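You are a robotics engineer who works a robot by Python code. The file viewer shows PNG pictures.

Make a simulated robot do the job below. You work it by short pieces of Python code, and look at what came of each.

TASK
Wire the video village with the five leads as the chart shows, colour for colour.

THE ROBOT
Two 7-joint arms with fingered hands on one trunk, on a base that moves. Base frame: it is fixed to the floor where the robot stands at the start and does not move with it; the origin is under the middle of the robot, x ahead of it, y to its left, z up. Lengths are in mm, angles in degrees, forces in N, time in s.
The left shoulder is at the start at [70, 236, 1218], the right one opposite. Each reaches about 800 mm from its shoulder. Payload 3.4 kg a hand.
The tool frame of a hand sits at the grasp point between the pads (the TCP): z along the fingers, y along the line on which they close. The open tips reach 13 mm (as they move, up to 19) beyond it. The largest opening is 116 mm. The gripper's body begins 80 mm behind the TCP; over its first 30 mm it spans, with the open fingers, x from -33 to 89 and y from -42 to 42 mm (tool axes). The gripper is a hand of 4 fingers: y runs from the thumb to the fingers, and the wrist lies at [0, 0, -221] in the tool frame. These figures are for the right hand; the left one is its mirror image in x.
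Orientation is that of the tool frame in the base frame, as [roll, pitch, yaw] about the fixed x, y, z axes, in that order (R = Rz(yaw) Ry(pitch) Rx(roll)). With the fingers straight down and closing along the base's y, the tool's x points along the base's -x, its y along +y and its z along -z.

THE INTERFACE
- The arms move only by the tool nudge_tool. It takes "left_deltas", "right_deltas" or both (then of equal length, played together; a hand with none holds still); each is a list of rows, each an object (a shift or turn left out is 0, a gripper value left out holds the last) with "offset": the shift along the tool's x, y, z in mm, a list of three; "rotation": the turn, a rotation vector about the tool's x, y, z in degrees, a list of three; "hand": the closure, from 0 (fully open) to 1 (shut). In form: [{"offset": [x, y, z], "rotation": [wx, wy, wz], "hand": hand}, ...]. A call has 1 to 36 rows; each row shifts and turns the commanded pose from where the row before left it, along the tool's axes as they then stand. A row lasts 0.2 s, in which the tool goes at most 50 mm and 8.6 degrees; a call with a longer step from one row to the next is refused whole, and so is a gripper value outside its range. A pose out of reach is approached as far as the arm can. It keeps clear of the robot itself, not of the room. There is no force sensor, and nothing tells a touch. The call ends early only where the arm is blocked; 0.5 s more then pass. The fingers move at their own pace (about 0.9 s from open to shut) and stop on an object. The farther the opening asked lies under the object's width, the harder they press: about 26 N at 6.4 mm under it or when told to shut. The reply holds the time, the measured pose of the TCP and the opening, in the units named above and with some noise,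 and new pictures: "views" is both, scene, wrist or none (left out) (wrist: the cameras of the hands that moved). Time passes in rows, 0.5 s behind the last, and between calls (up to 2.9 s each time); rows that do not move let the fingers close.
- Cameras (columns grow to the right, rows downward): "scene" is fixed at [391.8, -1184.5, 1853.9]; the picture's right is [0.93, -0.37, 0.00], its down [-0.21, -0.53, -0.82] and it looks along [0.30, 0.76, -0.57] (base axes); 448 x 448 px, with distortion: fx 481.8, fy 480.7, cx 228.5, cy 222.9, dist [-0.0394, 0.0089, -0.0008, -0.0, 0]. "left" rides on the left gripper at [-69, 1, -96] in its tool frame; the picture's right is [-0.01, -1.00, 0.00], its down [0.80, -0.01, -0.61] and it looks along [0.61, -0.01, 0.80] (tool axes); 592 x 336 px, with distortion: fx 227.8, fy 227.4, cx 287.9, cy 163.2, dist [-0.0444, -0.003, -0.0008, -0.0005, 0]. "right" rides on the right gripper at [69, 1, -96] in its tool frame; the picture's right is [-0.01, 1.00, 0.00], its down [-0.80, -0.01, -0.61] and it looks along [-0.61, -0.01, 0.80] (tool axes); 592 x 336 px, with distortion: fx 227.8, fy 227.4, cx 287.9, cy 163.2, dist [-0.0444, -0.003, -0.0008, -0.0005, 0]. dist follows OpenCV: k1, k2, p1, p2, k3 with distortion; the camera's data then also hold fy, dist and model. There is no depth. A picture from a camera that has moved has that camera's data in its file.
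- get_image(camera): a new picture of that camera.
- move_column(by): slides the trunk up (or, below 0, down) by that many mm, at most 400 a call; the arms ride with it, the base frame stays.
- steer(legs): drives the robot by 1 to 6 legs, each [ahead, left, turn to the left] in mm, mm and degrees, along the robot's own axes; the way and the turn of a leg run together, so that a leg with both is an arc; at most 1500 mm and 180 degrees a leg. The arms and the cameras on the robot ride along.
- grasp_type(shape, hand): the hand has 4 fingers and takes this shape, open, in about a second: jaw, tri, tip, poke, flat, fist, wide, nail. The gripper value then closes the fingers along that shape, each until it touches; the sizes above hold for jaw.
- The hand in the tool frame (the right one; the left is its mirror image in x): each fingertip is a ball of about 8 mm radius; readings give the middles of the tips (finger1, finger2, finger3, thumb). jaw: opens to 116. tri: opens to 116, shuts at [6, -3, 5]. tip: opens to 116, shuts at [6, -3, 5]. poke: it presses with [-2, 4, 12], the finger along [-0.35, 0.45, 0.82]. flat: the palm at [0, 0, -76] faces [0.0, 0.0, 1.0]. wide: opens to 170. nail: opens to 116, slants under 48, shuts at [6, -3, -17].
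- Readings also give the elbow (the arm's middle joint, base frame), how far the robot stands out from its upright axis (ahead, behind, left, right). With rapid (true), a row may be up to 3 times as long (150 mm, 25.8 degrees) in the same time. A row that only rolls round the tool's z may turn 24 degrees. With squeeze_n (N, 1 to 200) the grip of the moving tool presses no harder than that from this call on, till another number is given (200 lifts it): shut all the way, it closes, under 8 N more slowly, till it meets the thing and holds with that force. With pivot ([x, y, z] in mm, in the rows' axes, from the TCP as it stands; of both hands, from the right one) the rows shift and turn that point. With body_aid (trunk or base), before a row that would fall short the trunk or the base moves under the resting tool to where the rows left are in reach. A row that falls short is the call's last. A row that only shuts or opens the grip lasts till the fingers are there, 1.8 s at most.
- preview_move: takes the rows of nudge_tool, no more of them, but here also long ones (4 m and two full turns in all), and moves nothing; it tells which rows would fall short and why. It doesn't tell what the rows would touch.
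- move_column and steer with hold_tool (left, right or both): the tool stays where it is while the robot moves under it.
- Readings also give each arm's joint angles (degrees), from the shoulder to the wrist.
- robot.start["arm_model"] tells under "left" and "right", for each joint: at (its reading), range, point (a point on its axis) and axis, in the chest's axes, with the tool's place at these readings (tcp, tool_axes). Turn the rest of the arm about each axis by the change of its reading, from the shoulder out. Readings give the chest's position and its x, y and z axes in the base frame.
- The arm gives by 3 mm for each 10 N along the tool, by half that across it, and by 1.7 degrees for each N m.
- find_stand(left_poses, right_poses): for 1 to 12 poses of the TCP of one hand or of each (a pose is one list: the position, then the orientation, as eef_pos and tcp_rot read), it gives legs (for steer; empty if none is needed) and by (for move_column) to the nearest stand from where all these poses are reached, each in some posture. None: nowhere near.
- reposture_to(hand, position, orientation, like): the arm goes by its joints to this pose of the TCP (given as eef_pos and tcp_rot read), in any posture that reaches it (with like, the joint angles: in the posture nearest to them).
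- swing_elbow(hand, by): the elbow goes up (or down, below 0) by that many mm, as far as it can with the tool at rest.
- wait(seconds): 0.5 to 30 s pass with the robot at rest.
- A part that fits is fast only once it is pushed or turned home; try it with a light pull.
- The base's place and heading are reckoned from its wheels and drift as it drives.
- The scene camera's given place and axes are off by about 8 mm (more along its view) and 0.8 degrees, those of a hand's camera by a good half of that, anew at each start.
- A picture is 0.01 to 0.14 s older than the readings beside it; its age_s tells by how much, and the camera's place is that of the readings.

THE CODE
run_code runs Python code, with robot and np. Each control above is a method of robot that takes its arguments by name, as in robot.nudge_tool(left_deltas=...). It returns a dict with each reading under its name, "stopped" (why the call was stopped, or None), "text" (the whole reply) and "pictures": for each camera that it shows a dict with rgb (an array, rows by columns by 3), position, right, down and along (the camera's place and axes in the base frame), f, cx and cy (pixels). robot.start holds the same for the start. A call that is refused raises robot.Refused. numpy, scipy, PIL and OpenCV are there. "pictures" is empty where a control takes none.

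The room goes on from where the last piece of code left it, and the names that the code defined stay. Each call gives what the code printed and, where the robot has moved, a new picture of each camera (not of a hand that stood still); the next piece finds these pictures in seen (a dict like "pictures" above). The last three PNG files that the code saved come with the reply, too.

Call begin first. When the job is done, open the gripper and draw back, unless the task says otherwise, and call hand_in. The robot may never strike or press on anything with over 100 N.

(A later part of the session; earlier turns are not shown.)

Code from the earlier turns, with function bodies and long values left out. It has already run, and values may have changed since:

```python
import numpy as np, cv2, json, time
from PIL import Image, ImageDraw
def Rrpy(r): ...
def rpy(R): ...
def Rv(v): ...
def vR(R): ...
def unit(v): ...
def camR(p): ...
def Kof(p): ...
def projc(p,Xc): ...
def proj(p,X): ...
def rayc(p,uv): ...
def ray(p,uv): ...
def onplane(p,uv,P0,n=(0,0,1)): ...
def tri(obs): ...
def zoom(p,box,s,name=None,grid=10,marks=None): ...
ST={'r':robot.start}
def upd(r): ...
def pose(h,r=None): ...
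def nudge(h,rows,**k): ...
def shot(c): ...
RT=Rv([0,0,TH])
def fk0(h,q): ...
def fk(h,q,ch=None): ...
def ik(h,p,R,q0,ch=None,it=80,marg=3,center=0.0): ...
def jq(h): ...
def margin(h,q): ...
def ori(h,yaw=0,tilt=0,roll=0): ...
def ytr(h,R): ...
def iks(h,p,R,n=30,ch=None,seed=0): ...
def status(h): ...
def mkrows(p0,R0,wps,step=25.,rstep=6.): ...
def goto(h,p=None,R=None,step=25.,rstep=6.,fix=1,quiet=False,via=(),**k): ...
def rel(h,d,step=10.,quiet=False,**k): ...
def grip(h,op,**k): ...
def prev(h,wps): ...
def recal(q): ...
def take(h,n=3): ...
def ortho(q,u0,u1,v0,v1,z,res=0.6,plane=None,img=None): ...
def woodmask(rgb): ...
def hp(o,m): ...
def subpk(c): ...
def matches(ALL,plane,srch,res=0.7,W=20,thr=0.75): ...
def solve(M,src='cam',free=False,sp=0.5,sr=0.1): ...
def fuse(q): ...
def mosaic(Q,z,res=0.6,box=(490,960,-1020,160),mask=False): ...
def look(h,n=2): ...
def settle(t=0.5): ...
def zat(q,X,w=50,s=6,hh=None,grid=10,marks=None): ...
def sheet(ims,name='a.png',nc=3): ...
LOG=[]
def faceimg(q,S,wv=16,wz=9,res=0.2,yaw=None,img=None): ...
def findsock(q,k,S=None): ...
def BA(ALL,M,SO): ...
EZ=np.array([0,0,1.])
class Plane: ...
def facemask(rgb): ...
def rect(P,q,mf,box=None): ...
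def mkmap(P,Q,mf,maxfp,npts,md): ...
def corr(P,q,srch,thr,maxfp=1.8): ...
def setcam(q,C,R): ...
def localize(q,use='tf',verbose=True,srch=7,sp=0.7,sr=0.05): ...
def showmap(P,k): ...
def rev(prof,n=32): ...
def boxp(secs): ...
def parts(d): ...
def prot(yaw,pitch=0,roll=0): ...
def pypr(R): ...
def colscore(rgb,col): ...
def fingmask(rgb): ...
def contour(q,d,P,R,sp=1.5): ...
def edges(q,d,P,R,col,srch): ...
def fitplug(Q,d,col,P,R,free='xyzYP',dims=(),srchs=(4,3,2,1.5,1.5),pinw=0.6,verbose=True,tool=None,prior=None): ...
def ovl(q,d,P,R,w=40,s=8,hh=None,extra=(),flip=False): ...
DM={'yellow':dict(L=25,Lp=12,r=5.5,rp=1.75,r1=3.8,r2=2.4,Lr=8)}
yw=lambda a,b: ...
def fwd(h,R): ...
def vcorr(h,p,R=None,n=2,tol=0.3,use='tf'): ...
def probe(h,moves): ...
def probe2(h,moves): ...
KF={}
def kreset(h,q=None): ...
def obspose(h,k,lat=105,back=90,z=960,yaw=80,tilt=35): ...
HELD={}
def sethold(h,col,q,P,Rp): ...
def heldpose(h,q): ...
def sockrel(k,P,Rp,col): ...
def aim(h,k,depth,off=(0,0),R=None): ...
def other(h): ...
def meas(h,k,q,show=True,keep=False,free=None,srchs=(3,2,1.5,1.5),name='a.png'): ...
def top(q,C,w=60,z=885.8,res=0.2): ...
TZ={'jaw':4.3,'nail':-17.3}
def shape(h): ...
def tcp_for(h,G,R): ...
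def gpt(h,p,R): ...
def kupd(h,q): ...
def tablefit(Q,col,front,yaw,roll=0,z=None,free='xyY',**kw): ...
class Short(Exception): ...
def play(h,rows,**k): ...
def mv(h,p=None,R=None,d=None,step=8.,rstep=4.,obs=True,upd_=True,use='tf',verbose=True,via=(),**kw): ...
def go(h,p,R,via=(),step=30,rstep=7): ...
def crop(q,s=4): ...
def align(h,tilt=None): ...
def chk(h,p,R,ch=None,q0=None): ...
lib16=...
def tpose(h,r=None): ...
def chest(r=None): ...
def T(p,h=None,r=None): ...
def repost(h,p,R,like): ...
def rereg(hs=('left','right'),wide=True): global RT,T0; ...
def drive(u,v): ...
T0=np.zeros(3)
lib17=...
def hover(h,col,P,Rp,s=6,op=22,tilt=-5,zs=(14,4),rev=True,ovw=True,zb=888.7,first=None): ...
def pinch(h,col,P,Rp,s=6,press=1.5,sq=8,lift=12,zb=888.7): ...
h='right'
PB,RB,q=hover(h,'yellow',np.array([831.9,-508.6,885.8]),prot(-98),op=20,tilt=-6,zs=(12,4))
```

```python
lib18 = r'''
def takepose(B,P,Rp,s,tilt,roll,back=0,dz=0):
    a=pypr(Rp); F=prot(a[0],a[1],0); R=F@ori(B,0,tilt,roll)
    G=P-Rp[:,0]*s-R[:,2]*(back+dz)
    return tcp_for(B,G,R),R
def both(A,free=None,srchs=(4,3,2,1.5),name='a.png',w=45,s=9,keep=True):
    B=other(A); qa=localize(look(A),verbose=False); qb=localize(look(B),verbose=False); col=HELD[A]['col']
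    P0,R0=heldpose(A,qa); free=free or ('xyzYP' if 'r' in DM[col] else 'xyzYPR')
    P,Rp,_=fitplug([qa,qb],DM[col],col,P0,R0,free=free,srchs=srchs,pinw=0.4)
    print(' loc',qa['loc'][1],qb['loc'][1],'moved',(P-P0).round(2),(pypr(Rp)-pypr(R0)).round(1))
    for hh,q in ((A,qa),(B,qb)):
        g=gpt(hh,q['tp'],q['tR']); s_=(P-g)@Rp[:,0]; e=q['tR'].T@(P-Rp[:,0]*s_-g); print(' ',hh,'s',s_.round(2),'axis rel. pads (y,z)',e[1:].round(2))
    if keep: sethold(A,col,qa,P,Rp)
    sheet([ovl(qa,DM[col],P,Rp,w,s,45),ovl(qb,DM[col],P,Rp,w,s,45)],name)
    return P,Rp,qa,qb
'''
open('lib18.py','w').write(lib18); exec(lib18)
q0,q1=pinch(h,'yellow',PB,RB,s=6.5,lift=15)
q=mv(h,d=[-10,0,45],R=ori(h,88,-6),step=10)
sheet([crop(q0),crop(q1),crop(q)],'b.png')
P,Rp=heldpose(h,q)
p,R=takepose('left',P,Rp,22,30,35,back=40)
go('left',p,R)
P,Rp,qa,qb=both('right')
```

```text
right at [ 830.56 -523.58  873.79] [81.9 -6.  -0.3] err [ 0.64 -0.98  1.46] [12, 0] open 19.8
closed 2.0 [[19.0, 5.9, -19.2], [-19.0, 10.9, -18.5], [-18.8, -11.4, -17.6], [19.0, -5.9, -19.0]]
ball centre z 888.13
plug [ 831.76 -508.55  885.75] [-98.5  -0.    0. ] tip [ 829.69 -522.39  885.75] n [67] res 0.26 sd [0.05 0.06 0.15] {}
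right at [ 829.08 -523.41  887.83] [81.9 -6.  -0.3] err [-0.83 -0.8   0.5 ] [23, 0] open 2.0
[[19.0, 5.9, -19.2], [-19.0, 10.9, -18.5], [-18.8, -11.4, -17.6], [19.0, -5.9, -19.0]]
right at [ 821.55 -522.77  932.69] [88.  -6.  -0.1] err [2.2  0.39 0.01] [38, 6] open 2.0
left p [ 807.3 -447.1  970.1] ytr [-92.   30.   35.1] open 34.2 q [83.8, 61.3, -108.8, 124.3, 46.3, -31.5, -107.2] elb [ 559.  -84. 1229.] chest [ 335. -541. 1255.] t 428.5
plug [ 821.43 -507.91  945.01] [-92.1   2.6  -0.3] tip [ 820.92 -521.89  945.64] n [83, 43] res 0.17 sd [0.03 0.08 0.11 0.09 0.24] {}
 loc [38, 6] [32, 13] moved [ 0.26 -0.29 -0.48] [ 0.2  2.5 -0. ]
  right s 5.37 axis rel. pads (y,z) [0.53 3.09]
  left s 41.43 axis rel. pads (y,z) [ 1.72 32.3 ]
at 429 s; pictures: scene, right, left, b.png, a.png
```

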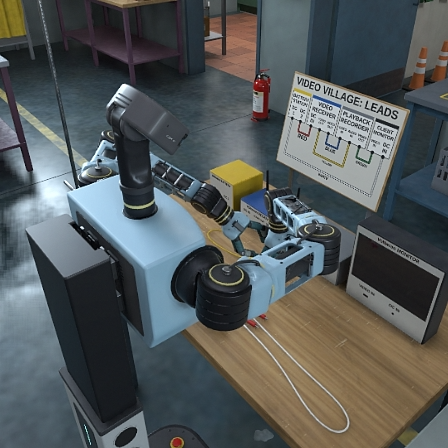

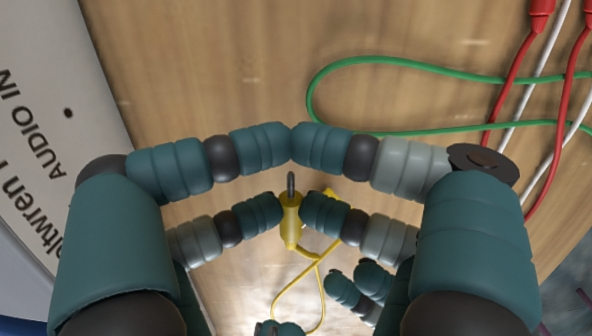

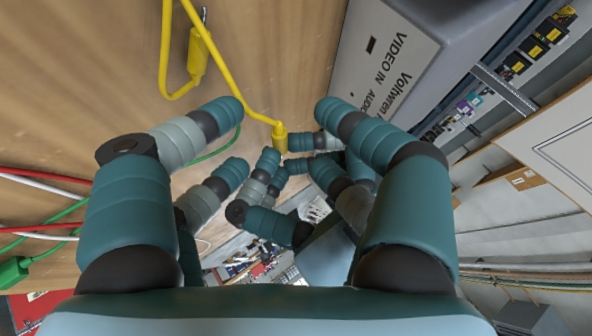

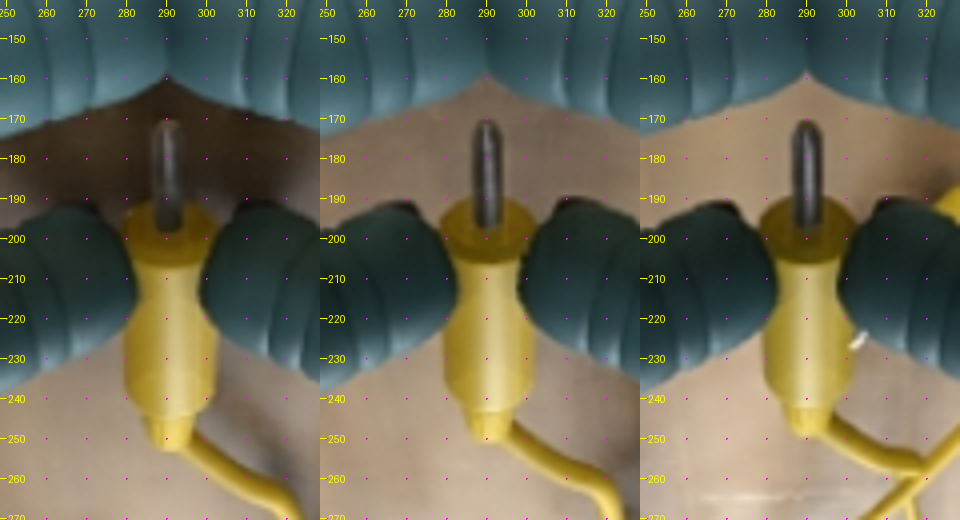

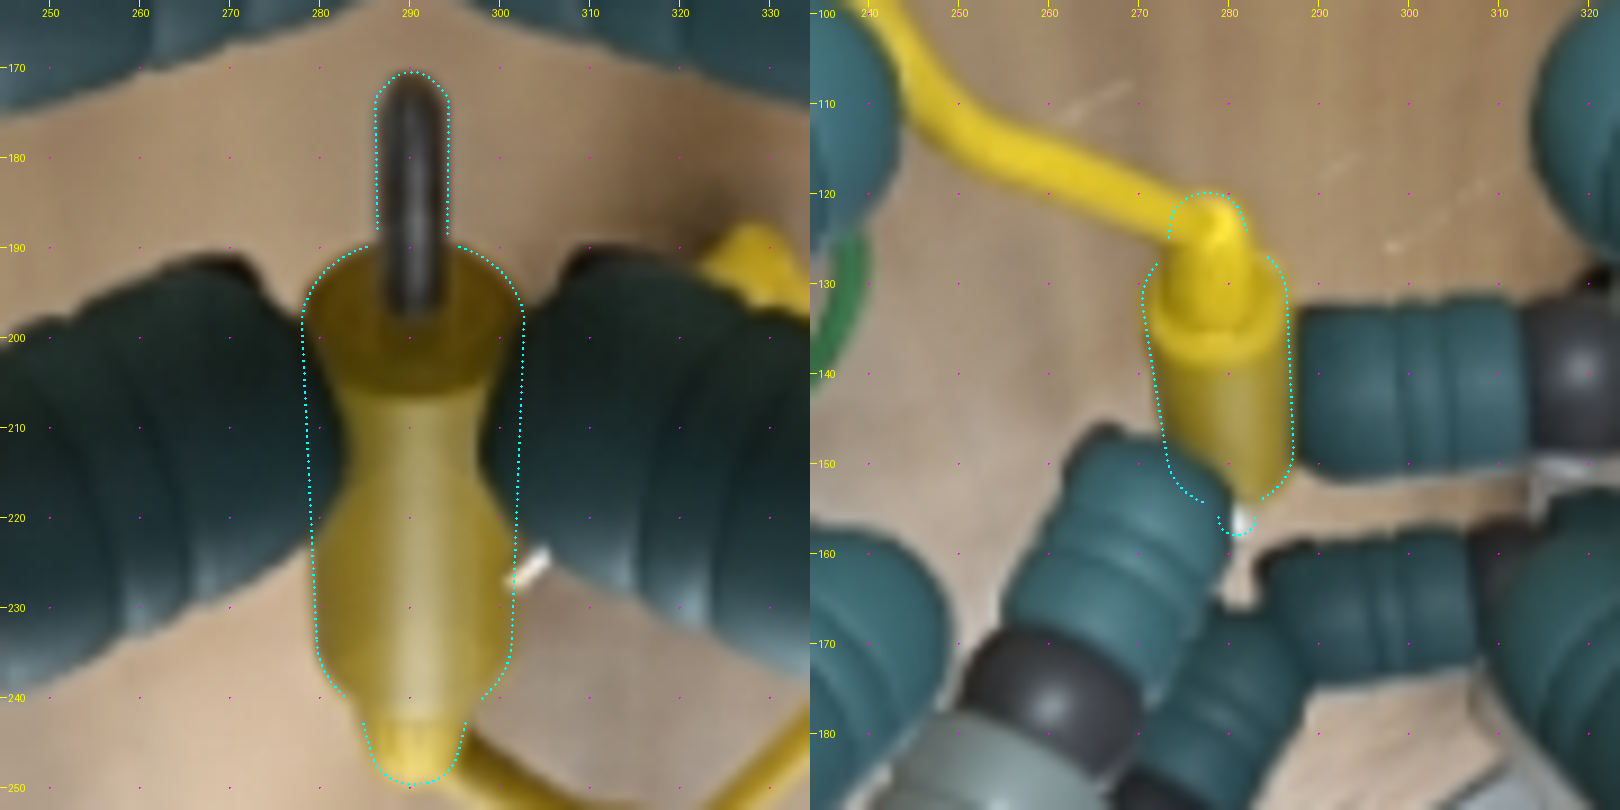

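```python
B='left'; grip(B,42); kreset(B,qb)
p,R=takepose(B,P,Rp,22,30,35,back=12); q=mv(B,p,R)
P,Rp,qa,qb=both('right',name='b.png')
p,R=takepose(B,P,Rp,22,30,35,back=0); q=mv(B,p,None)
P,Rp,qa,qb=both('right')
```

```text
left at [ 820.32 -460.96  946.67] [-90.7  32.7  34.8] err [-0.17  0.16 -0.02] [28, 9] open 42.3
plug [ 821.54 -508.35  945.37] [-92.3   5.   -0.3] tip [ 820.99 -522.28  946.59] n [71, 41] res 0.2 sd [0.03 0.07 0.09 0.11 0.23] {}
 loc [36, 6] [28, 9] moved [ 0.02 -0.32  0.41] [-0.2  2.4  0. ]
  right s 5.59 axis rel. pads (y,z) [0.48 2.94]
  left s 28.2 axis rel. pads (y,z) [0.03 9.95]
left at [ 826.5  -467.84  936.72] [-90.5  32.8  34.8] err [ 0.06  0.63 -0.4 ] [26, 7] open 42.2
plug [ 822.44 -506.2   942.2 ] [-89.9 -21.9  -0.3] tip [ 822.47 -519.18  936.98] n [20, 2] res 0.27 sd [0.11 0.2  0.28 0.31 1.32] {}
 loc [36, 6] [25, 7] moved [ 1.07  1.92 -3.36] [  2.4 -26.9   0. ]
  right s 5.77 axis rel. pads (y,z) [-0.3   3.48]
  left s 18.63 axis rel. pads (y,z) [-3.88 -3.33]
at 432 s; pictures: scene, left, b.png, a.png
```

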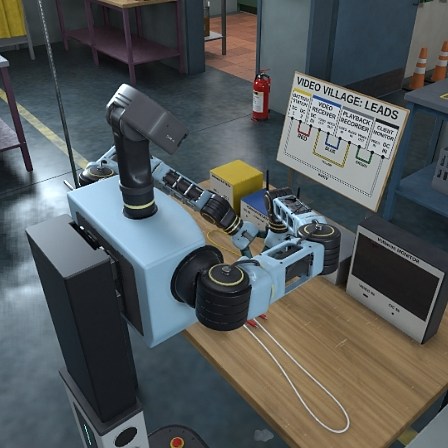

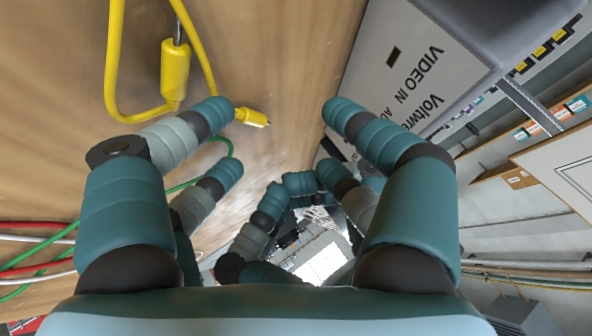

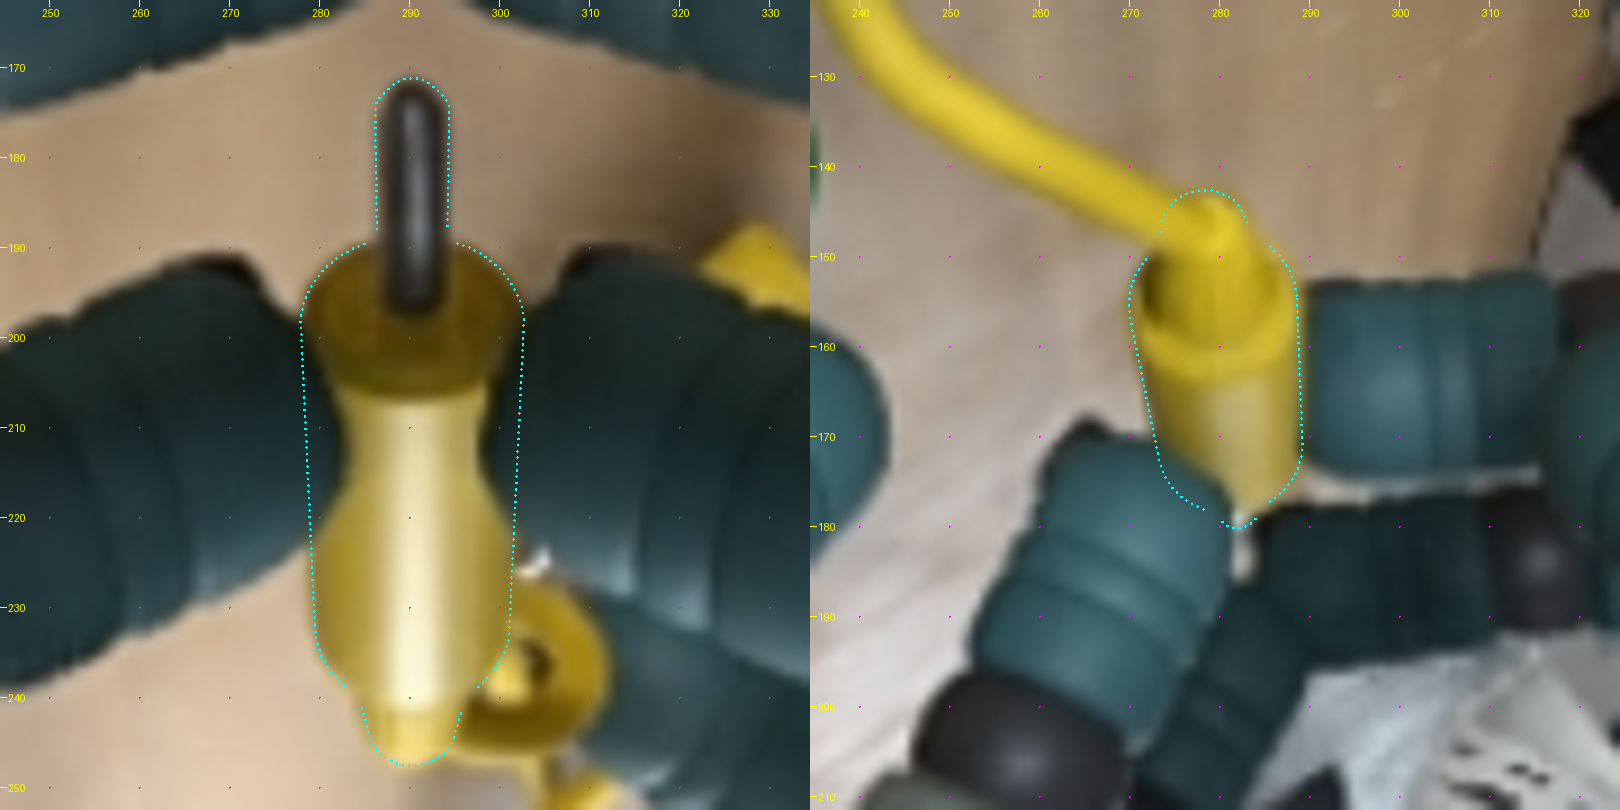

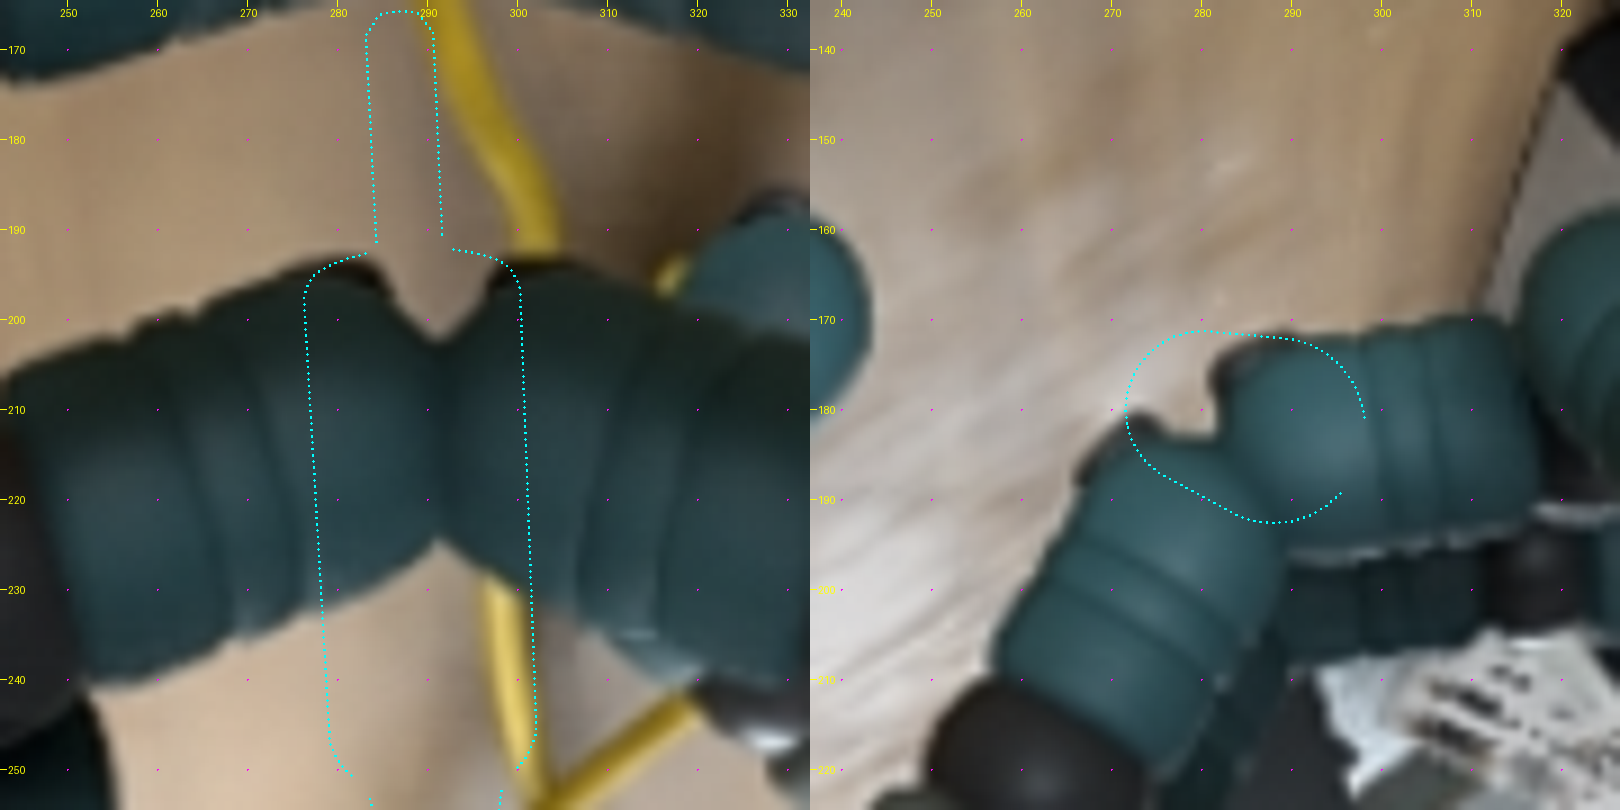

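```python
mv('left',d=-KF['left']['R'][:,2]*60,obs=False,step=15)
go('left',(780,-360,1020),ori('left',-85,30,20))
grip('right',40); kreset('right'); q=mv('right',[815,-530,935],ori('right',88,0))
sheet([top(q,(815,-470),80)])
for i,x in enumerate(LOG):
    if x.get('h')=='right' and abs(ytr('right',x['tR'])[1]-40.5)<2.5 and abs(ytr('right',x['tR'])[0]-73)<4: print(i,x['tp'].round(0),LOG[i-1].get('h'),LOG[i-1]['tp'].round(0),LOG[i-1]['open'])
```

```text
left p [ 781.5 -362.5 1021.2] ytr [-84.8  30.4  19.9] open 42.0 q [97.4, 77.6, -108.8, 127.4, 87.4, -44.2, -131.4] elb [ 493.  -45. 1258.] chest [ 335. -540. 1256.] t 434.3
right at [ 815.2  -529.74  935.59] [88.1 -0.1  0.3] err [0.2  0.26 0.59] [28, 4] open 39.8
23 [ 791. -420.  921.] left [ 833. -290.  898.] 25.9
68 [ 791. -420.  921.] left [ 834. -290.  894.] 25.9
70 [ 790. -420.  921.] left [ 834. -290.  895.] 0.0
72 [ 791. -421.  921.] left [ 834. -289.  904.] 0.0
74 [ 791. -420.  921.] left [ 834. -289.  904.] 0.0
122 [ 780. -399.  934.] left [ 799. -300.  934.] 116.0
123 [ 780. -399.  933.] right [ 780. -399.  934.] 115.5
125 [ 780. -399.  933.] left [ 799. -300.  934.] 24.5
at 436 s; pictures: scene, right, left, a.png
```

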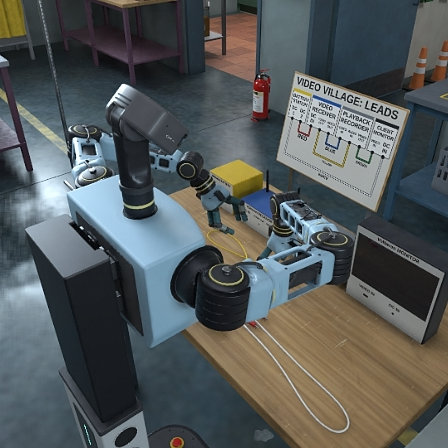

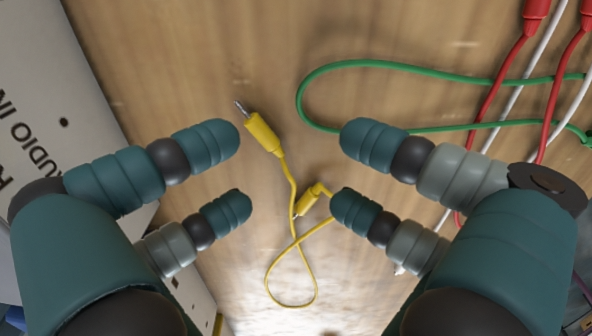

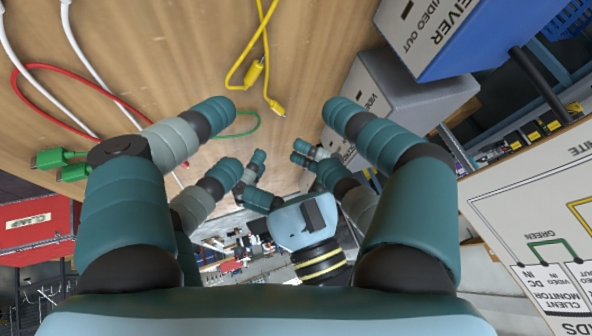

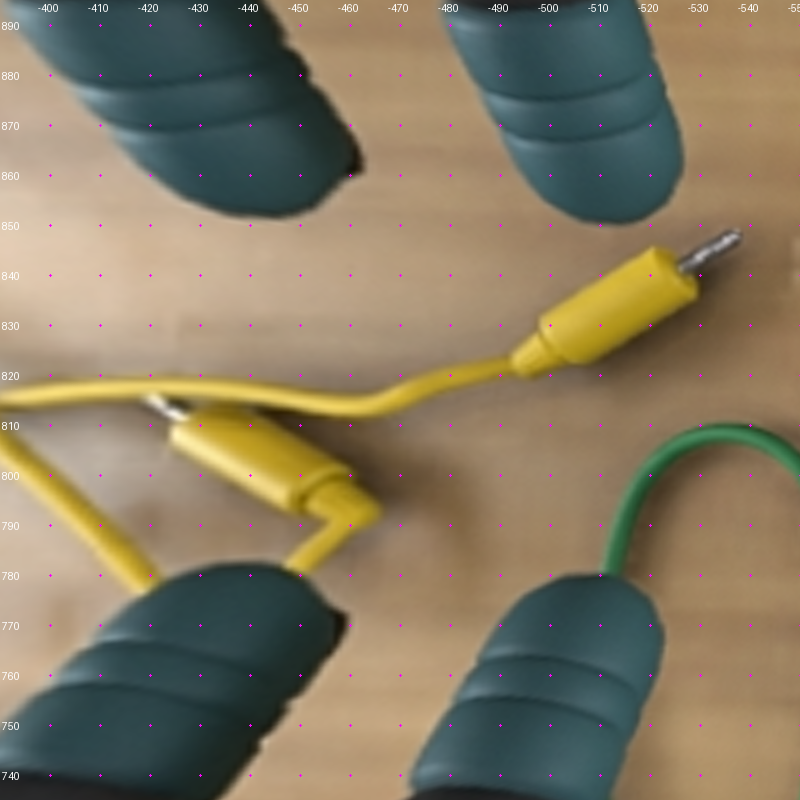

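```python
def handview(qo,qh,x=19):
    P=Plane(qh['tp']+qh['tR']@np.array([x,-90,-150]),qh['tR'][:,1],qh['tR'][:,2],600,600,0.3)
    uv,_=P.warp(qo); im=Image.fromarray(cv2.remap(qo['rgb'],uv[...,0],uv[...,1],cv2.INTER_CUBIC)); d=ImageDraw.Draw(im)
    for y in range(-80,90,10):
        d.text(((y+90)/.3-8,0),str(y),fill=(255,255,0))
        for z in range(-140,30,10): X,Y=(y+90)/.3,(z+150)/.3; d.ellipse([X-1,Y-1,X+1,Y+1],fill=(255,0,255))
    for z in range(-140,30,10): d.text((0,(z+150)/.3-5),str(z),fill=(255,255,0))
    return np.array(im)
sheet([handview(LOG[23],LOG[22]),handview(LOG[72],LOG[71]),handview(LOG[125],LOG[126])])
```

```text
at 436 s; pictures: a.png
```

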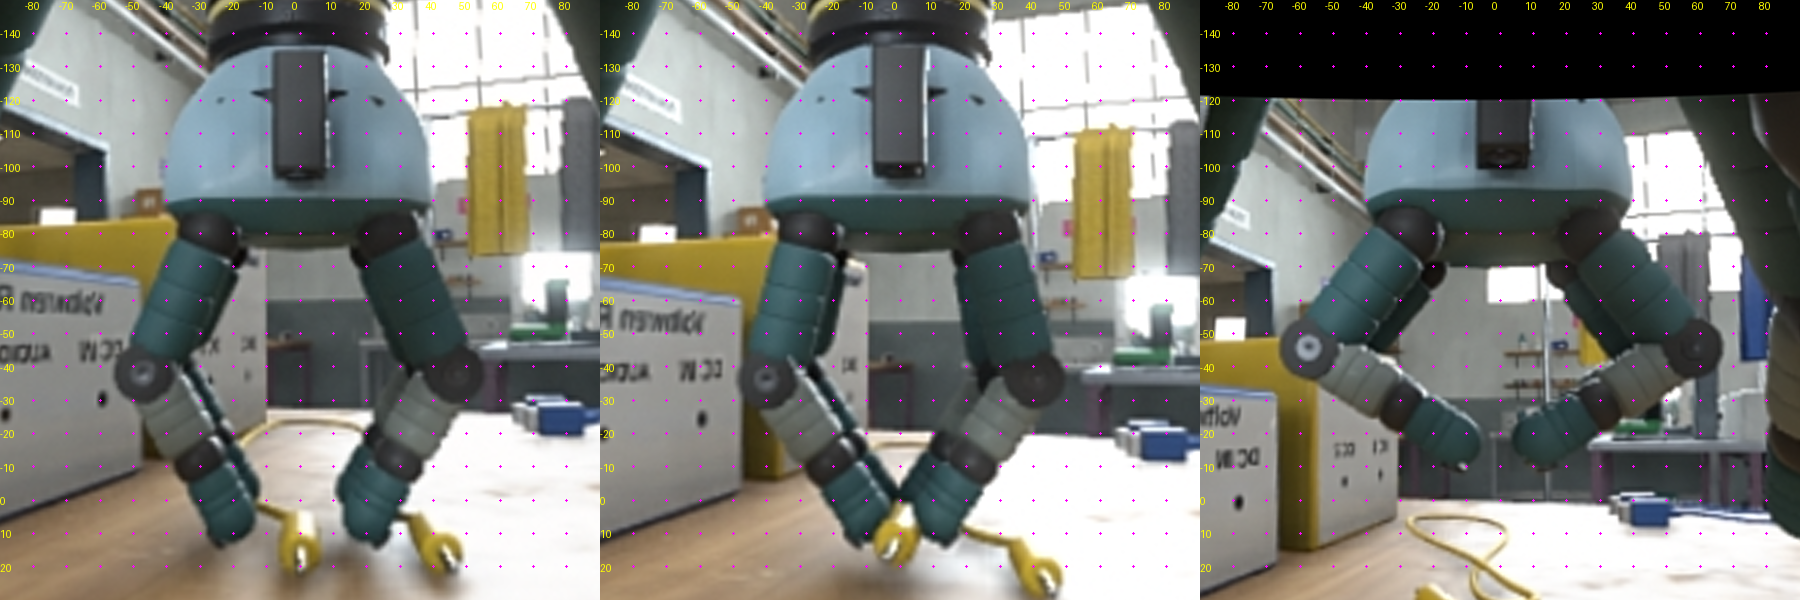

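```python
lib19 = r'''
def handsph(h,p,R,sh,op,opr=None):
    f=1 if h=='left' else -1; S=[]
    for x,o in ((19*f,op),(-19*f,op if opr is None else opr)):
        tz=4.5 if sh=='jaw' else np.interp(o,[34,58,116],[-17.3,-7.5,5]); tip=np.array([o/2+8,tz]); b=np.array([26.,-81])
        d=tip-b; L=np.linalg.norm(d); l1,l2=48.,49.5; a=min((l1*l1-l2*l2+L*L)/(2*L),l1); kn=b+d/L*a+np.array([d[1],-d[0]])/L*np.sqrt(max(l1*l1-a*a,0))
        for sg in (1,-1):
            for t in np.linspace(0,1,11): y,z=tip+(kn-tip)*t; S.append((x,sg*y,z,np.interp(t,[0,.4,.85,1],[8,8.7,9.5,11.5])))
            for t in np.linspace(0.12,1,8): y,z=kn+(b-kn)*t; S.append((x,sg*y,z,10.5))
    for z in (-97,-110):
        for x in (-18,0,18):
            for y in (-26,-9,9,26): S.append((x,y,z,16))
    for z in np.arange(-130,-200,-15): S.append((0,0,z,36))
    S.append((0,0,-221,55))
    for z in (-98,-108,-119): S.append((41*f,0,z,10))
    S+= [(-69*f,0,-102,22),(-45*f,0,-118,12)]
    S=np.array(S,float); return S[:,:3]@R.T+p,S[:,3]
def clear(a,b):
    D=np.linalg.norm(a[0][:,None]-b[0][None],axis=2)-a[1][:,None]-b[1][None]; return D.min()
'''
open('lib19.py','w').write(lib19); exec(lib19)
def hoclear(sA,sB,rel,tB,tA=-6,shA='nail',wA=7,wB=8,opB=44,pitch=0):
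    RA=ori('right',180,tA); pA=np.array([-sA,0,3.])-19*fwd('right',RA)-TZ[shA]*RA[:,2]
    RB=prot(0,pitch)@ori('left',0,tB,rel); pB=np.array([-sA,0,0])-prot(0,pitch)[:,0]*(sB-sA)-19*fwd('left',RB)-TZ['jaw']*RB[:,2]
    a=handsph('right',pA,RA,shA,wA,0)
    c1=min(clear(a,handsph('left',pB-RB[:,2]*b,RB,'jaw',opB)) for b in (0,5,10,20,35))
    c2=min(clear(a,handsph('left',pB,RB,'jaw',o)) for o in (wB,15,25,35))
    b=handsph('left',pB,RB,'jaw',wB)
    c3=min(clear(b,handsph('right',pA,RA,shA,o)) for o in (12,18,24))
    return np.round([c1,c2,c3],1)
print('last',hoclear(5.6,22,35,30,pitch=5))
for rel_ in (0,20,50,60,70,80,90,105,120):
    print(rel_,[hoclear(sA,sB,rel_,30,pitch=3) for sA,sB in ((6,22),(8,22),(9,20))],hoclear(8,22,rel_,20,pitch=3))
```

```text
last [0.6 0.7 1.5]
0 [array([1.3, 0.4, 0.5]), array([-0.7, -1.6, -1.5]), array([-3.6, -4.5, -4.3])] [-18.8 -18.8 -18.8]
20 [array([-0.9, -0.7,  0.3]), array([-2.9, -2.7, -1.7]), array([-5.8, -5.7, -4.6])] [-4.9 -5.1 -5.1]
50 [array([-0.1,  1.6,  2.2]), array([-1.4, -0.3,  0.5]), array([-3.5, -2.9, -2. ])] [-7.8 -2.7  0.5]
60 [array([2.2, 2.4, 3.3]), array([1.2, 0.7, 1.7]), array([ 0. , -1.7, -0.6])] [-1.1  0.7  1.7]
70 [array([9.2, 3.4, 4.5]), array([8.4, 1.8, 3. ]), array([ 7.6, -0.4,  0.9])] [4.7 1.8 3. ]
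80 [array([13.4,  4.5,  5.8]), array([11.5,  3. ,  4.3]), array([8.6, 0.9, 2.4])] [4.6 3.  4.3]
90 [array([11.8,  5.6,  7. ]), array([10. ,  4.2,  5.7]), array([7.2, 2.2, 3.9])] [4.6 4.1 4.5]
105 [array([10.6,  4.1,  5.3]), array([8.8, 2.6, 3.9]), array([6.1, 0.4, 1.9])] [4.2 2.6 3.7]
120 [array([6.5, 2.6, 3.5]), array([4.7, 0.9, 1.9]), array([ 2.2, -1.5, -0.4])] [2.9 0.8 1.5]
at 436 s; pictures: none, as the robot has not moved
```

```python
def pathik(h,wps,ch=None,n=12,q0=None,p0=None):
    p,R=p0 or tpose(h); q=jq(h) if q0 is None else q0; worst=(99,0); out=[]
    for p1,R1 in wps:
        w=vR(R.T@R1)
        for t in np.linspace(0,1,n)[1:]:
            qn,e=ik(h,p+(np.array(p1)-p)*t,R@Rv(w*t),q,ch,it=40,center=1.5); 
            out.append((margin(h,qn).min(),e,np.abs(qn-q).max(),abs(qn[5]),qn[3])); q=qn
        p,R=np.array(p1,float),R1
    o=np.array(out); return dict(q=q.round(0),marg=o[:,0].min().round(0),err=o[:,1].max().round(1),dq=o[:,2].max().round(0),j6min=o[:,3].min().round(0),j4min=o[:,4].min().round(0))
for H in [(800,-520,980),(760,-520,980),(800,-560,980)]:
  for py in (-90,-75):
    for ra in (-60,-75,-90):
        RA=ori('right',py+180,-6,ra); RB=ori('left',py,30,-(90+ra))
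        print(H,py,ra,pathik('right',[(tcp_for('right',H,RA),RA)]),pathik('left',[(tcp_for('left',H,RB),RB)]))
```

```text
(800, -520, 980) -90 -60 {'q': array([  81.,    9., -115.,  109.,   18.,  -97.,  -64.]), 'marg': np.float64(18.0), 'err': np.float64(0.0), 'dq': np.float64(6.0), 'j6min': np.float64(77.0), 'j4min': np.float64(81.0)} {'q': array([  71.,   26.,  -80.,   68.,  115.,  -86., -133.]), 'marg': np.float64(21.0), 'err': np.float64(0.0), 'dq': np.float64(8.0), 'j6min': np.float64(47.0), 'j4min': np.float64(68.0)}
(800, -520, 980) -90 -75 {'q': array([  75.,    6., -120.,  105.,   -0., -105.,  -61.]), 'marg': np.float64(10.0), 'err': np.float64(0.0), 'dq': np.float64(8.0), 'j6min': np.float64(77.0), 'j4min': np.float64(83.0)} {'q': array([  72.,   35.,  -82.,   86.,  107.,  -73., -131.]), 'marg': np.float64(20.0), 'err': np.float64(0.0), 'dq': np.float64(5.0), 'j6min': np.float64(46.0), 'j4min': np.float64(86.0)}
(800, -520, 980) -90 -90 {'q': array([  66.,    5., -122.,   97.,  -21., -110.,  -61.]), 'marg': np.float64(5.0), 'err': np.float64(0.0), 'dq': np.float64(12.0), 'j6min': np.float64(76.0), 'j4min': np.float64(84.0)} {'q': array([  75.,   42.,  -87.,  100.,   95.,  -60., -126.]), 'marg': np.float64(19.0), 'err': np.float64(0.0), 'dq': np.float64(4.0), 'j6min': np.float64(45.0), 'j4min': np.float64(100.0)}
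(800, -520, 980) -75 -60 {'q': array([  76.,   21., -111.,  116.,    5.,  -84.,  -77.]), 'marg': np.float64(28.0), 'err': np.float64(0.0), 'dq': np.float64(9.0), 'j6min': np.float64(74.0), 'j4min': np.float64(82.0)} {'q': array([  69.,   36.,  -80.,   83.,  114.,  -73., -118.]), 'marg': np.float64(20.0), 'err': np.float64(0.0), 'dq': np.float64(5.0), 'j6min': np.float64(47.0), 'j4min': np.float64(83.0)}
(800, -520, 980) -75 -75 {'q': array([  69.,   20., -115.,  113.,  -17.,  -88.,  -72.]), 'marg': np.float64(27.0), 'err': np.float64(0.0), 'dq': np.float64(11.0), 'j6min': np.float64(74.0), 'j4min': np.float64(83.0)} {'q': array([  73.,   41.,  -85.,   97.,  101.,  -62., -112.]), 'marg': np.float64(19.0), 'err': np.float64(0.0), 'dq': np.float64(4.0), 'j6min': np.float64(46.0), 'j4min': np.float64(97.0)}
(800, -520, 980) -75 -90 {'q': array([  61.,   19., -116.,  105.,  -38.,  -91.,  -67.]), 'marg': np.float64(24.0), 'err': np.float64(0.0), 'dq': np.float64(12.0), 'j6min': np.float64(73.0), 'j4min': np.float64(85.0)} {'q': array([  75.,   45.,  -89.,  109.,   83.,  -55., -102.]), 'marg': np.float64(18.0), 'err': np.float64(0.0), 'dq': np.float64(4.0), 'j6min': np.float64(45.0), 'j4min': np.float64(109.0)}
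(760, -520, 980) -90 -60 {'q': array([  83.,    6., -118.,  115.,   21., -103.,  -57.]), 'marg': np.float64(12.0), 'err': np.float64(0.0), 'dq': np.float64(7.0), 'j6min': np.float64(77.0), 'j4min': np.float64(82.0)} {'q': array([  70.,   33.,  -81.,   83.,  115.,  -81., -128.]), 'marg': np.float64(20.0), 'err': np.float64(0.0), 'dq': np.float64(5.0), 'j6min': np.float64(47.0), 'j4min': np.float64(83.0)}
(760, -520, 980) -90 -75 {'q': array([  76.,    3., -123.,  110.,    3., -112.,  -56.]), 'marg': np.float64(3.0), 'err': np.float64(0.0), 'dq': np.float64(8.0), 'j6min': np.float64(77.0), 'j4min': np.float64(84.0)} {'q': array([  72.,   40.,  -84.,   97.,  105.,  -69., -125.]), 'marg': np.float64(19.0), 'err': np.float64(0.0), 'dq': np.float64(4.0), 'j6min': np.float64(46.0), 'j4min': np.float64(97.0)}
(760, -520, 980) -90 -90 {'q': array([  48.,   12., -108.,  102.,  -43., -107.,  -77.]), 'marg': np.float64(6.0), 'err': np.float64(0.0), 'dq': np.float64(34.0), 'j6min': np.float64(76.0), 'j4min': np.float64(85.0)} {'q': array([  75.,   46.,  -89.,  110.,   91.,  -58., -119.]), 'marg': np.float64(18.0), 'err': np.float64(0.0), 'dq': np.float64(3.0), 'j6min': np.float64(45.0), 'j4min': np.float64(110.0)}
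(760, -520, 980) -75 -60 {'q': array([  77.,   19., -115.,  122.,    5.,  -91.,  -73.]), 'marg': np.float64(22.0), 'err': np.float64(0.0), 'dq': np.float64(8.0), 'j6min': np.float64(75.0), 'j4min': np.float64(83.0)} {'q': array([  68.,   42.,  -82.,   95.,  113.,  -68., -113.]), 'marg': np.float64(19.0), 'err': np.float64(0.0), 'dq': np.float64(4.0), 'j6min': np.float64(47.0), 'j4min': np.float64(95.0)}
(760, -520, 980) -75 -75 {'q': array([  69.,   18., -119.,  118.,  -18.,  -96.,  -70.]), 'marg': np.float64(19.0), 'err': np.float64(0.0), 'dq': np.float64(11.0), 'j6min': np.float64(74.0), 'j4min': np.float64(84.0)} {'q': array([  73.,   46.,  -87.,  107.,   98.,  -59., -106.]), 'marg': np.float64(18.0), 'err': np.float64(0.0), 'dq': np.float64(4.0), 'j6min': np.float64(46.0), 'j4min': np.float64(107.0)}
(760, -520, 980) -75 -90 {'q': array([  60.,   18., -119.,  110.,  -40.,  -98.,  -68.]), 'marg': np.float64(17.0), 'err': np.float64(0.0), 'dq': np.float64(13.0), 'j6min': np.float64(74.0), 'j4min': np.float64(86.0)} {'q': array([ 75.,  49., -90., 118.,  78., -55., -95.]), 'marg': np.float64(17.0), 'err': np.float64(0.0), 'dq': np.float64(4.0), 'j6min': np.float64(45.0), 'j4min': np.float64(118.0)}
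(800, -560, 980) -90 -60 {'q': array([  80.,   18., -115.,  116.,   14.,  -96.,  -65.]), 'marg': np.float64(19.0), 'err': np.float64(0.0), 'dq': np.float64(7.0), 'j6min': np.float64(77.0), 'j4min': np.float64(82.0)} {'q': array([  71.,   20.,  -80.,   65.,  114.,  -84., -131.]), 'marg': np.float64(21.0), 'err': np.float64(0.0), 'dq': np.float64(9.0), 'j6min': np.float64(47.0), 'j4min': np.float64(65.0)}
(800, -560, 980) -90 -75 {'q': array([  74.,   15., -119.,  112.,   -6., -104.,  -62.]), 'marg': np.float64(11.0), 'err': np.float64(0.0), 'dq': np.float64(9.0), 'j6min': np.float64(76.0), 'j4min': np.float64(83.0)} {'q': array([  73.,   28.,  -83.,   83.,  105.,  -71., -128.]), 'marg': np.float64(20.0), 'err': np.float64(0.0), 'dq': np.float64(6.0), 'j6min': np.float64(46.0), 'j4min': np.float64(83.0)}
(800, -560, 980) -90 -90 {'q': array([  65.,   14., -121.,  104.,  -26., -109.,  -62.]), 'marg': np.float64(6.0), 'err': np.float64(0.0), 'dq': np.float64(12.0), 'j6min': np.float64(76.0), 'j4min': np.float64(85.0)} {'q': array([  75.,   35.,  -87.,   97.,   92.,  -59., -122.]), 'marg': np.float64(19.0), 'err': np.float64(0.0), 'dq': np.float64(5.0), 'j6min': np.float64(45.0), 'j4min': np.float64(97.0)}
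(800, -560, 980) -75 -60 {'q': array([  75.,   30., -111.,  121.,    2.,  -81.,  -80.]), 'marg': np.float64(23.0), 'err': np.float64(0.0), 'dq': np.float64(9.0), 'j6min': np.float64(74.0), 'j4min': np.float64(82.0)} {'q': array([  69.,   30.,  -80.,   80.,  112.,  -71., -115.]), 'marg': np.float64(20.0), 'err': np.float64(0.0), 'dq': np.float64(6.0), 'j6min': np.float64(47.0), 'j4min': np.float64(80.0)}
(800, -560, 980) -75 -75 {'q': array([  67.,   30., -114.,  118.,  -22.,  -85.,  -73.]), 'marg': np.float64(25.0), 'err': np.float64(0.0), 'dq': np.float64(11.0), 'j6min': np.float64(74.0), 'j4min': np.float64(84.0)} {'q': array([  73.,   34.,  -85.,   94.,   99.,  -61., -108.]), 'marg': np.float64(19.0), 'err': np.float64(0.0), 'dq': np.float64(5.0), 'j6min': np.float64(46.0), 'j4min': np.float64(94.0)}
(800, -560, 980) -75 -90 {'q': array([  59.,   28., -114.,  110.,  -43.,  -88.,  -67.]), 'marg': np.float64(26.0), 'err': np.float64(0.0), 'dq': np.float64(13.0), 'j6min': np.float64(73.0), 'j4min': np.float64(85.0)} {'q': array([ 76.,  37., -90., 106.,  80., -55., -97.]), 'marg': np.float64(18.0), 'err': np.float64(0.0), 'dq': np.float64(5.0), 'j6min': np.float64(45.0), 'j4min': np.float64(106.0)}
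at 436 s; pictures: none, as the robot has not moved
```

```python
go('left',(790,-400,1040),ori('left',-72,30,-20)); grip('left',42)
h='right'
PB,RB=tablefit([q],'yellow',(841,-526),-59,srchs=(8,5,3,2,1.5))
print(pathik(h,[(tcp_for(h,[838,-520,890],ori(h,121,-4)),ori(h,121,-4))]))
PB,RB,q=hover(h,'yellow',PB,RB,s=8.5,op=20,tilt=-4,zs=(25,10,4))
```

```text
left p [ 788.7 -400.1 1040.3] ytr [-72.2  30.1 -20. ] open 42.0 q [95.1, 57.8, -102.6, 100.8, 124.5, -65.5, -123.7] elb [ 574.  -93. 1268.] chest [ 337. -541. 1258.] t 437.8
plug [ 840.94 -525.4   885.75] [-58.8  -0.    0. ] tip [ 848.18 -537.38  885.75] n [97] res 0.22 sd [0.05 0.06 0.14] {}
{'q': array([  74.,    2.,  -97.,   58.,   77.,  -77., -152.]), 'marg': np.float64(20.0), 'err': np.float64(0.0), 'dq': np.float64(4.0), 'j6min': np.float64(77.0), 'j4min': np.float64(58.0)}
right at [ 847.79 -534.88  898.59] [121.2  -4.    0.4] err [0.82 0.49 0.61] [47, 1] open 20.8
plug [ 840.68 -525.5   885.75] [-58.6  -0.    0. ] tip [ 847.97 -537.46  885.75] n [100] res 0.22 sd [0.04 0.06 0.11] {}
right at [ 845.55 -535.46  883.  ] [121.2  -4.1  -0.4] err [-1.2   0.    0.02] [38, 0] open 20.4
plug [ 840.83 -525.26  885.75] [-58.8  -0.    0. ] tip [ 848.08 -537.24  885.75] n [107] res 0.17 sd [0.04 0.05 0.09] {}
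right at [ 847.5  -536.17  875.53] [121.2  -4.1  -0.4] err [ 0.63 -0.93 -1.45] [29, 0] open 20.4
plug [ 840.81 -525.33  885.75] [-59.1  -0.    0. ] tip [ 848.01 -537.33  885.75] n [87] res 0.3 sd [0.04 0.06 0.13] {}
at 443 s; pictures: scene, right, left, a.png
```

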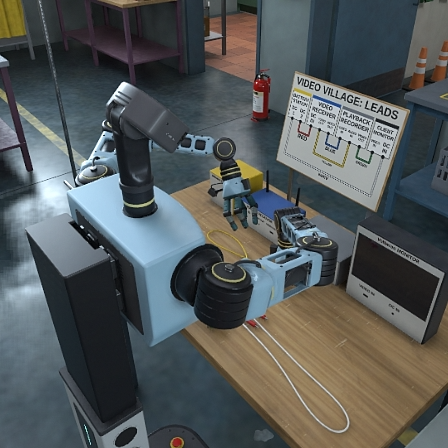

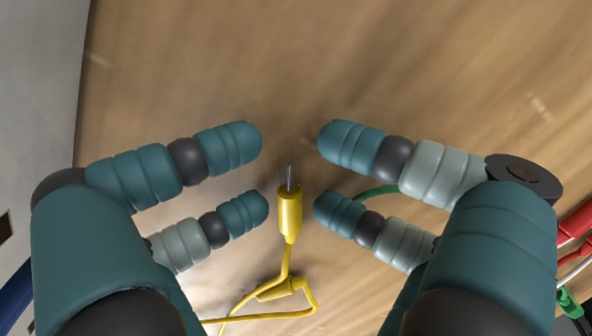

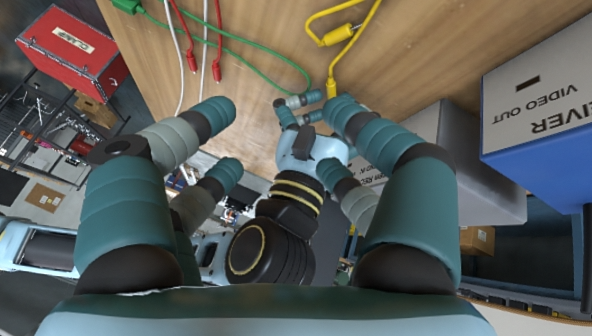

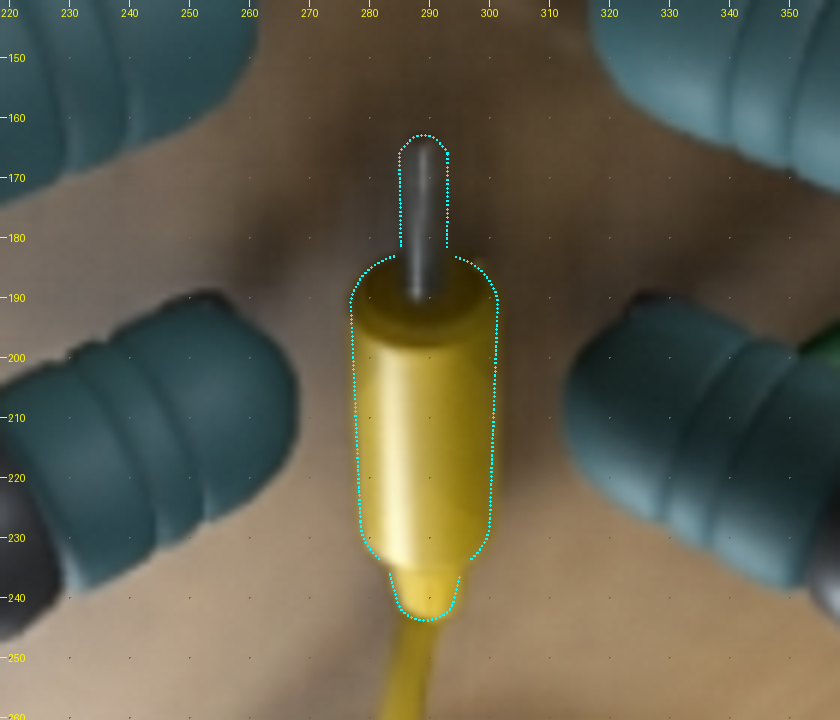

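```python
q0,q1=pinch(h,'yellow',PB,RB,s=8.5,lift=20)
RA=ori(h,108,-4,-70); H=np.array([795,-525,975.])
q=mv(h,tcp_for(h,H,RA),RA,step=15,rstep=6)
sheet([crop(q0),crop(q1),crop(q)],'b.png')
P,Rp=heldpose(h,q)
p,R=takepose('left',P,Rp,22,30,-20,back=40)
go('left',p,R)
P,Rp,qa,qb=both('right')
```

```text
right at [ 847.27 -535.46  873.19] [121.1  -4.1  -0.5] err [ 0.28 -0.21  1.68] [25, 0] open 20.6
closed 2.6 [[19.6, 6.0, -18.9], [-19.2, 10.9, -17.7], [-18.9, -10.9, -18.3], [18.5, -8.1, -19.3]]
ball centre z 888.07
plug [ 839.84 -525.92  885.75] [-60.1  -0.    0. ] tip [ 846.82 -538.06  885.75] n [65] res 0.44 sd [0.05 0.06 0.14] {}
right at [ 847.13 -534.14  892.  ] [121.2  -4.1  -0.4] err [0.13 1.1  0.48] [44, 2] open 2.3
[[19.6, 6.0, -18.9], [-19.2, 10.9, -17.7], [-18.9, -10.9, -18.3], [18.5, -8.1, -19.3]]
right at [ 815.42 -540.21  970.16] [107.8  -3.8 -69.9] err [-0.05 -0.66  0.61] [22, 13] open 0.0
left p [ 791.3 -470.5 1002.7] ytr [-71.8  28.4 -20.1] open 42.0 q [91.2, 45.3, -103.9, 97.7, 120.3, -58.1, -116.4] elb [ 618. -132. 1255.] chest [ 336. -541. 1257.] t 452.4
plug [ 799.58 -537.82  974.85] [-73.7  -3.1  69.5] tip [ 803.5  -551.24  974.09] n [2, 11] res 0.09 sd [0.11 0.31 0.12 0.67 0.49] {}
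 loc [22, 13] [35, 4] moved [ 0.11 -4.48  0.53] [-1.3 -1.9  0. ]
  right s 12.99 axis rel. pads (y,z) [-0.03  1.06]
  left s 49.54 axis rel. pads (y,z) [ 1.76 26.75]
at 452 s; pictures: scene, right, left, b.png, a.png
```

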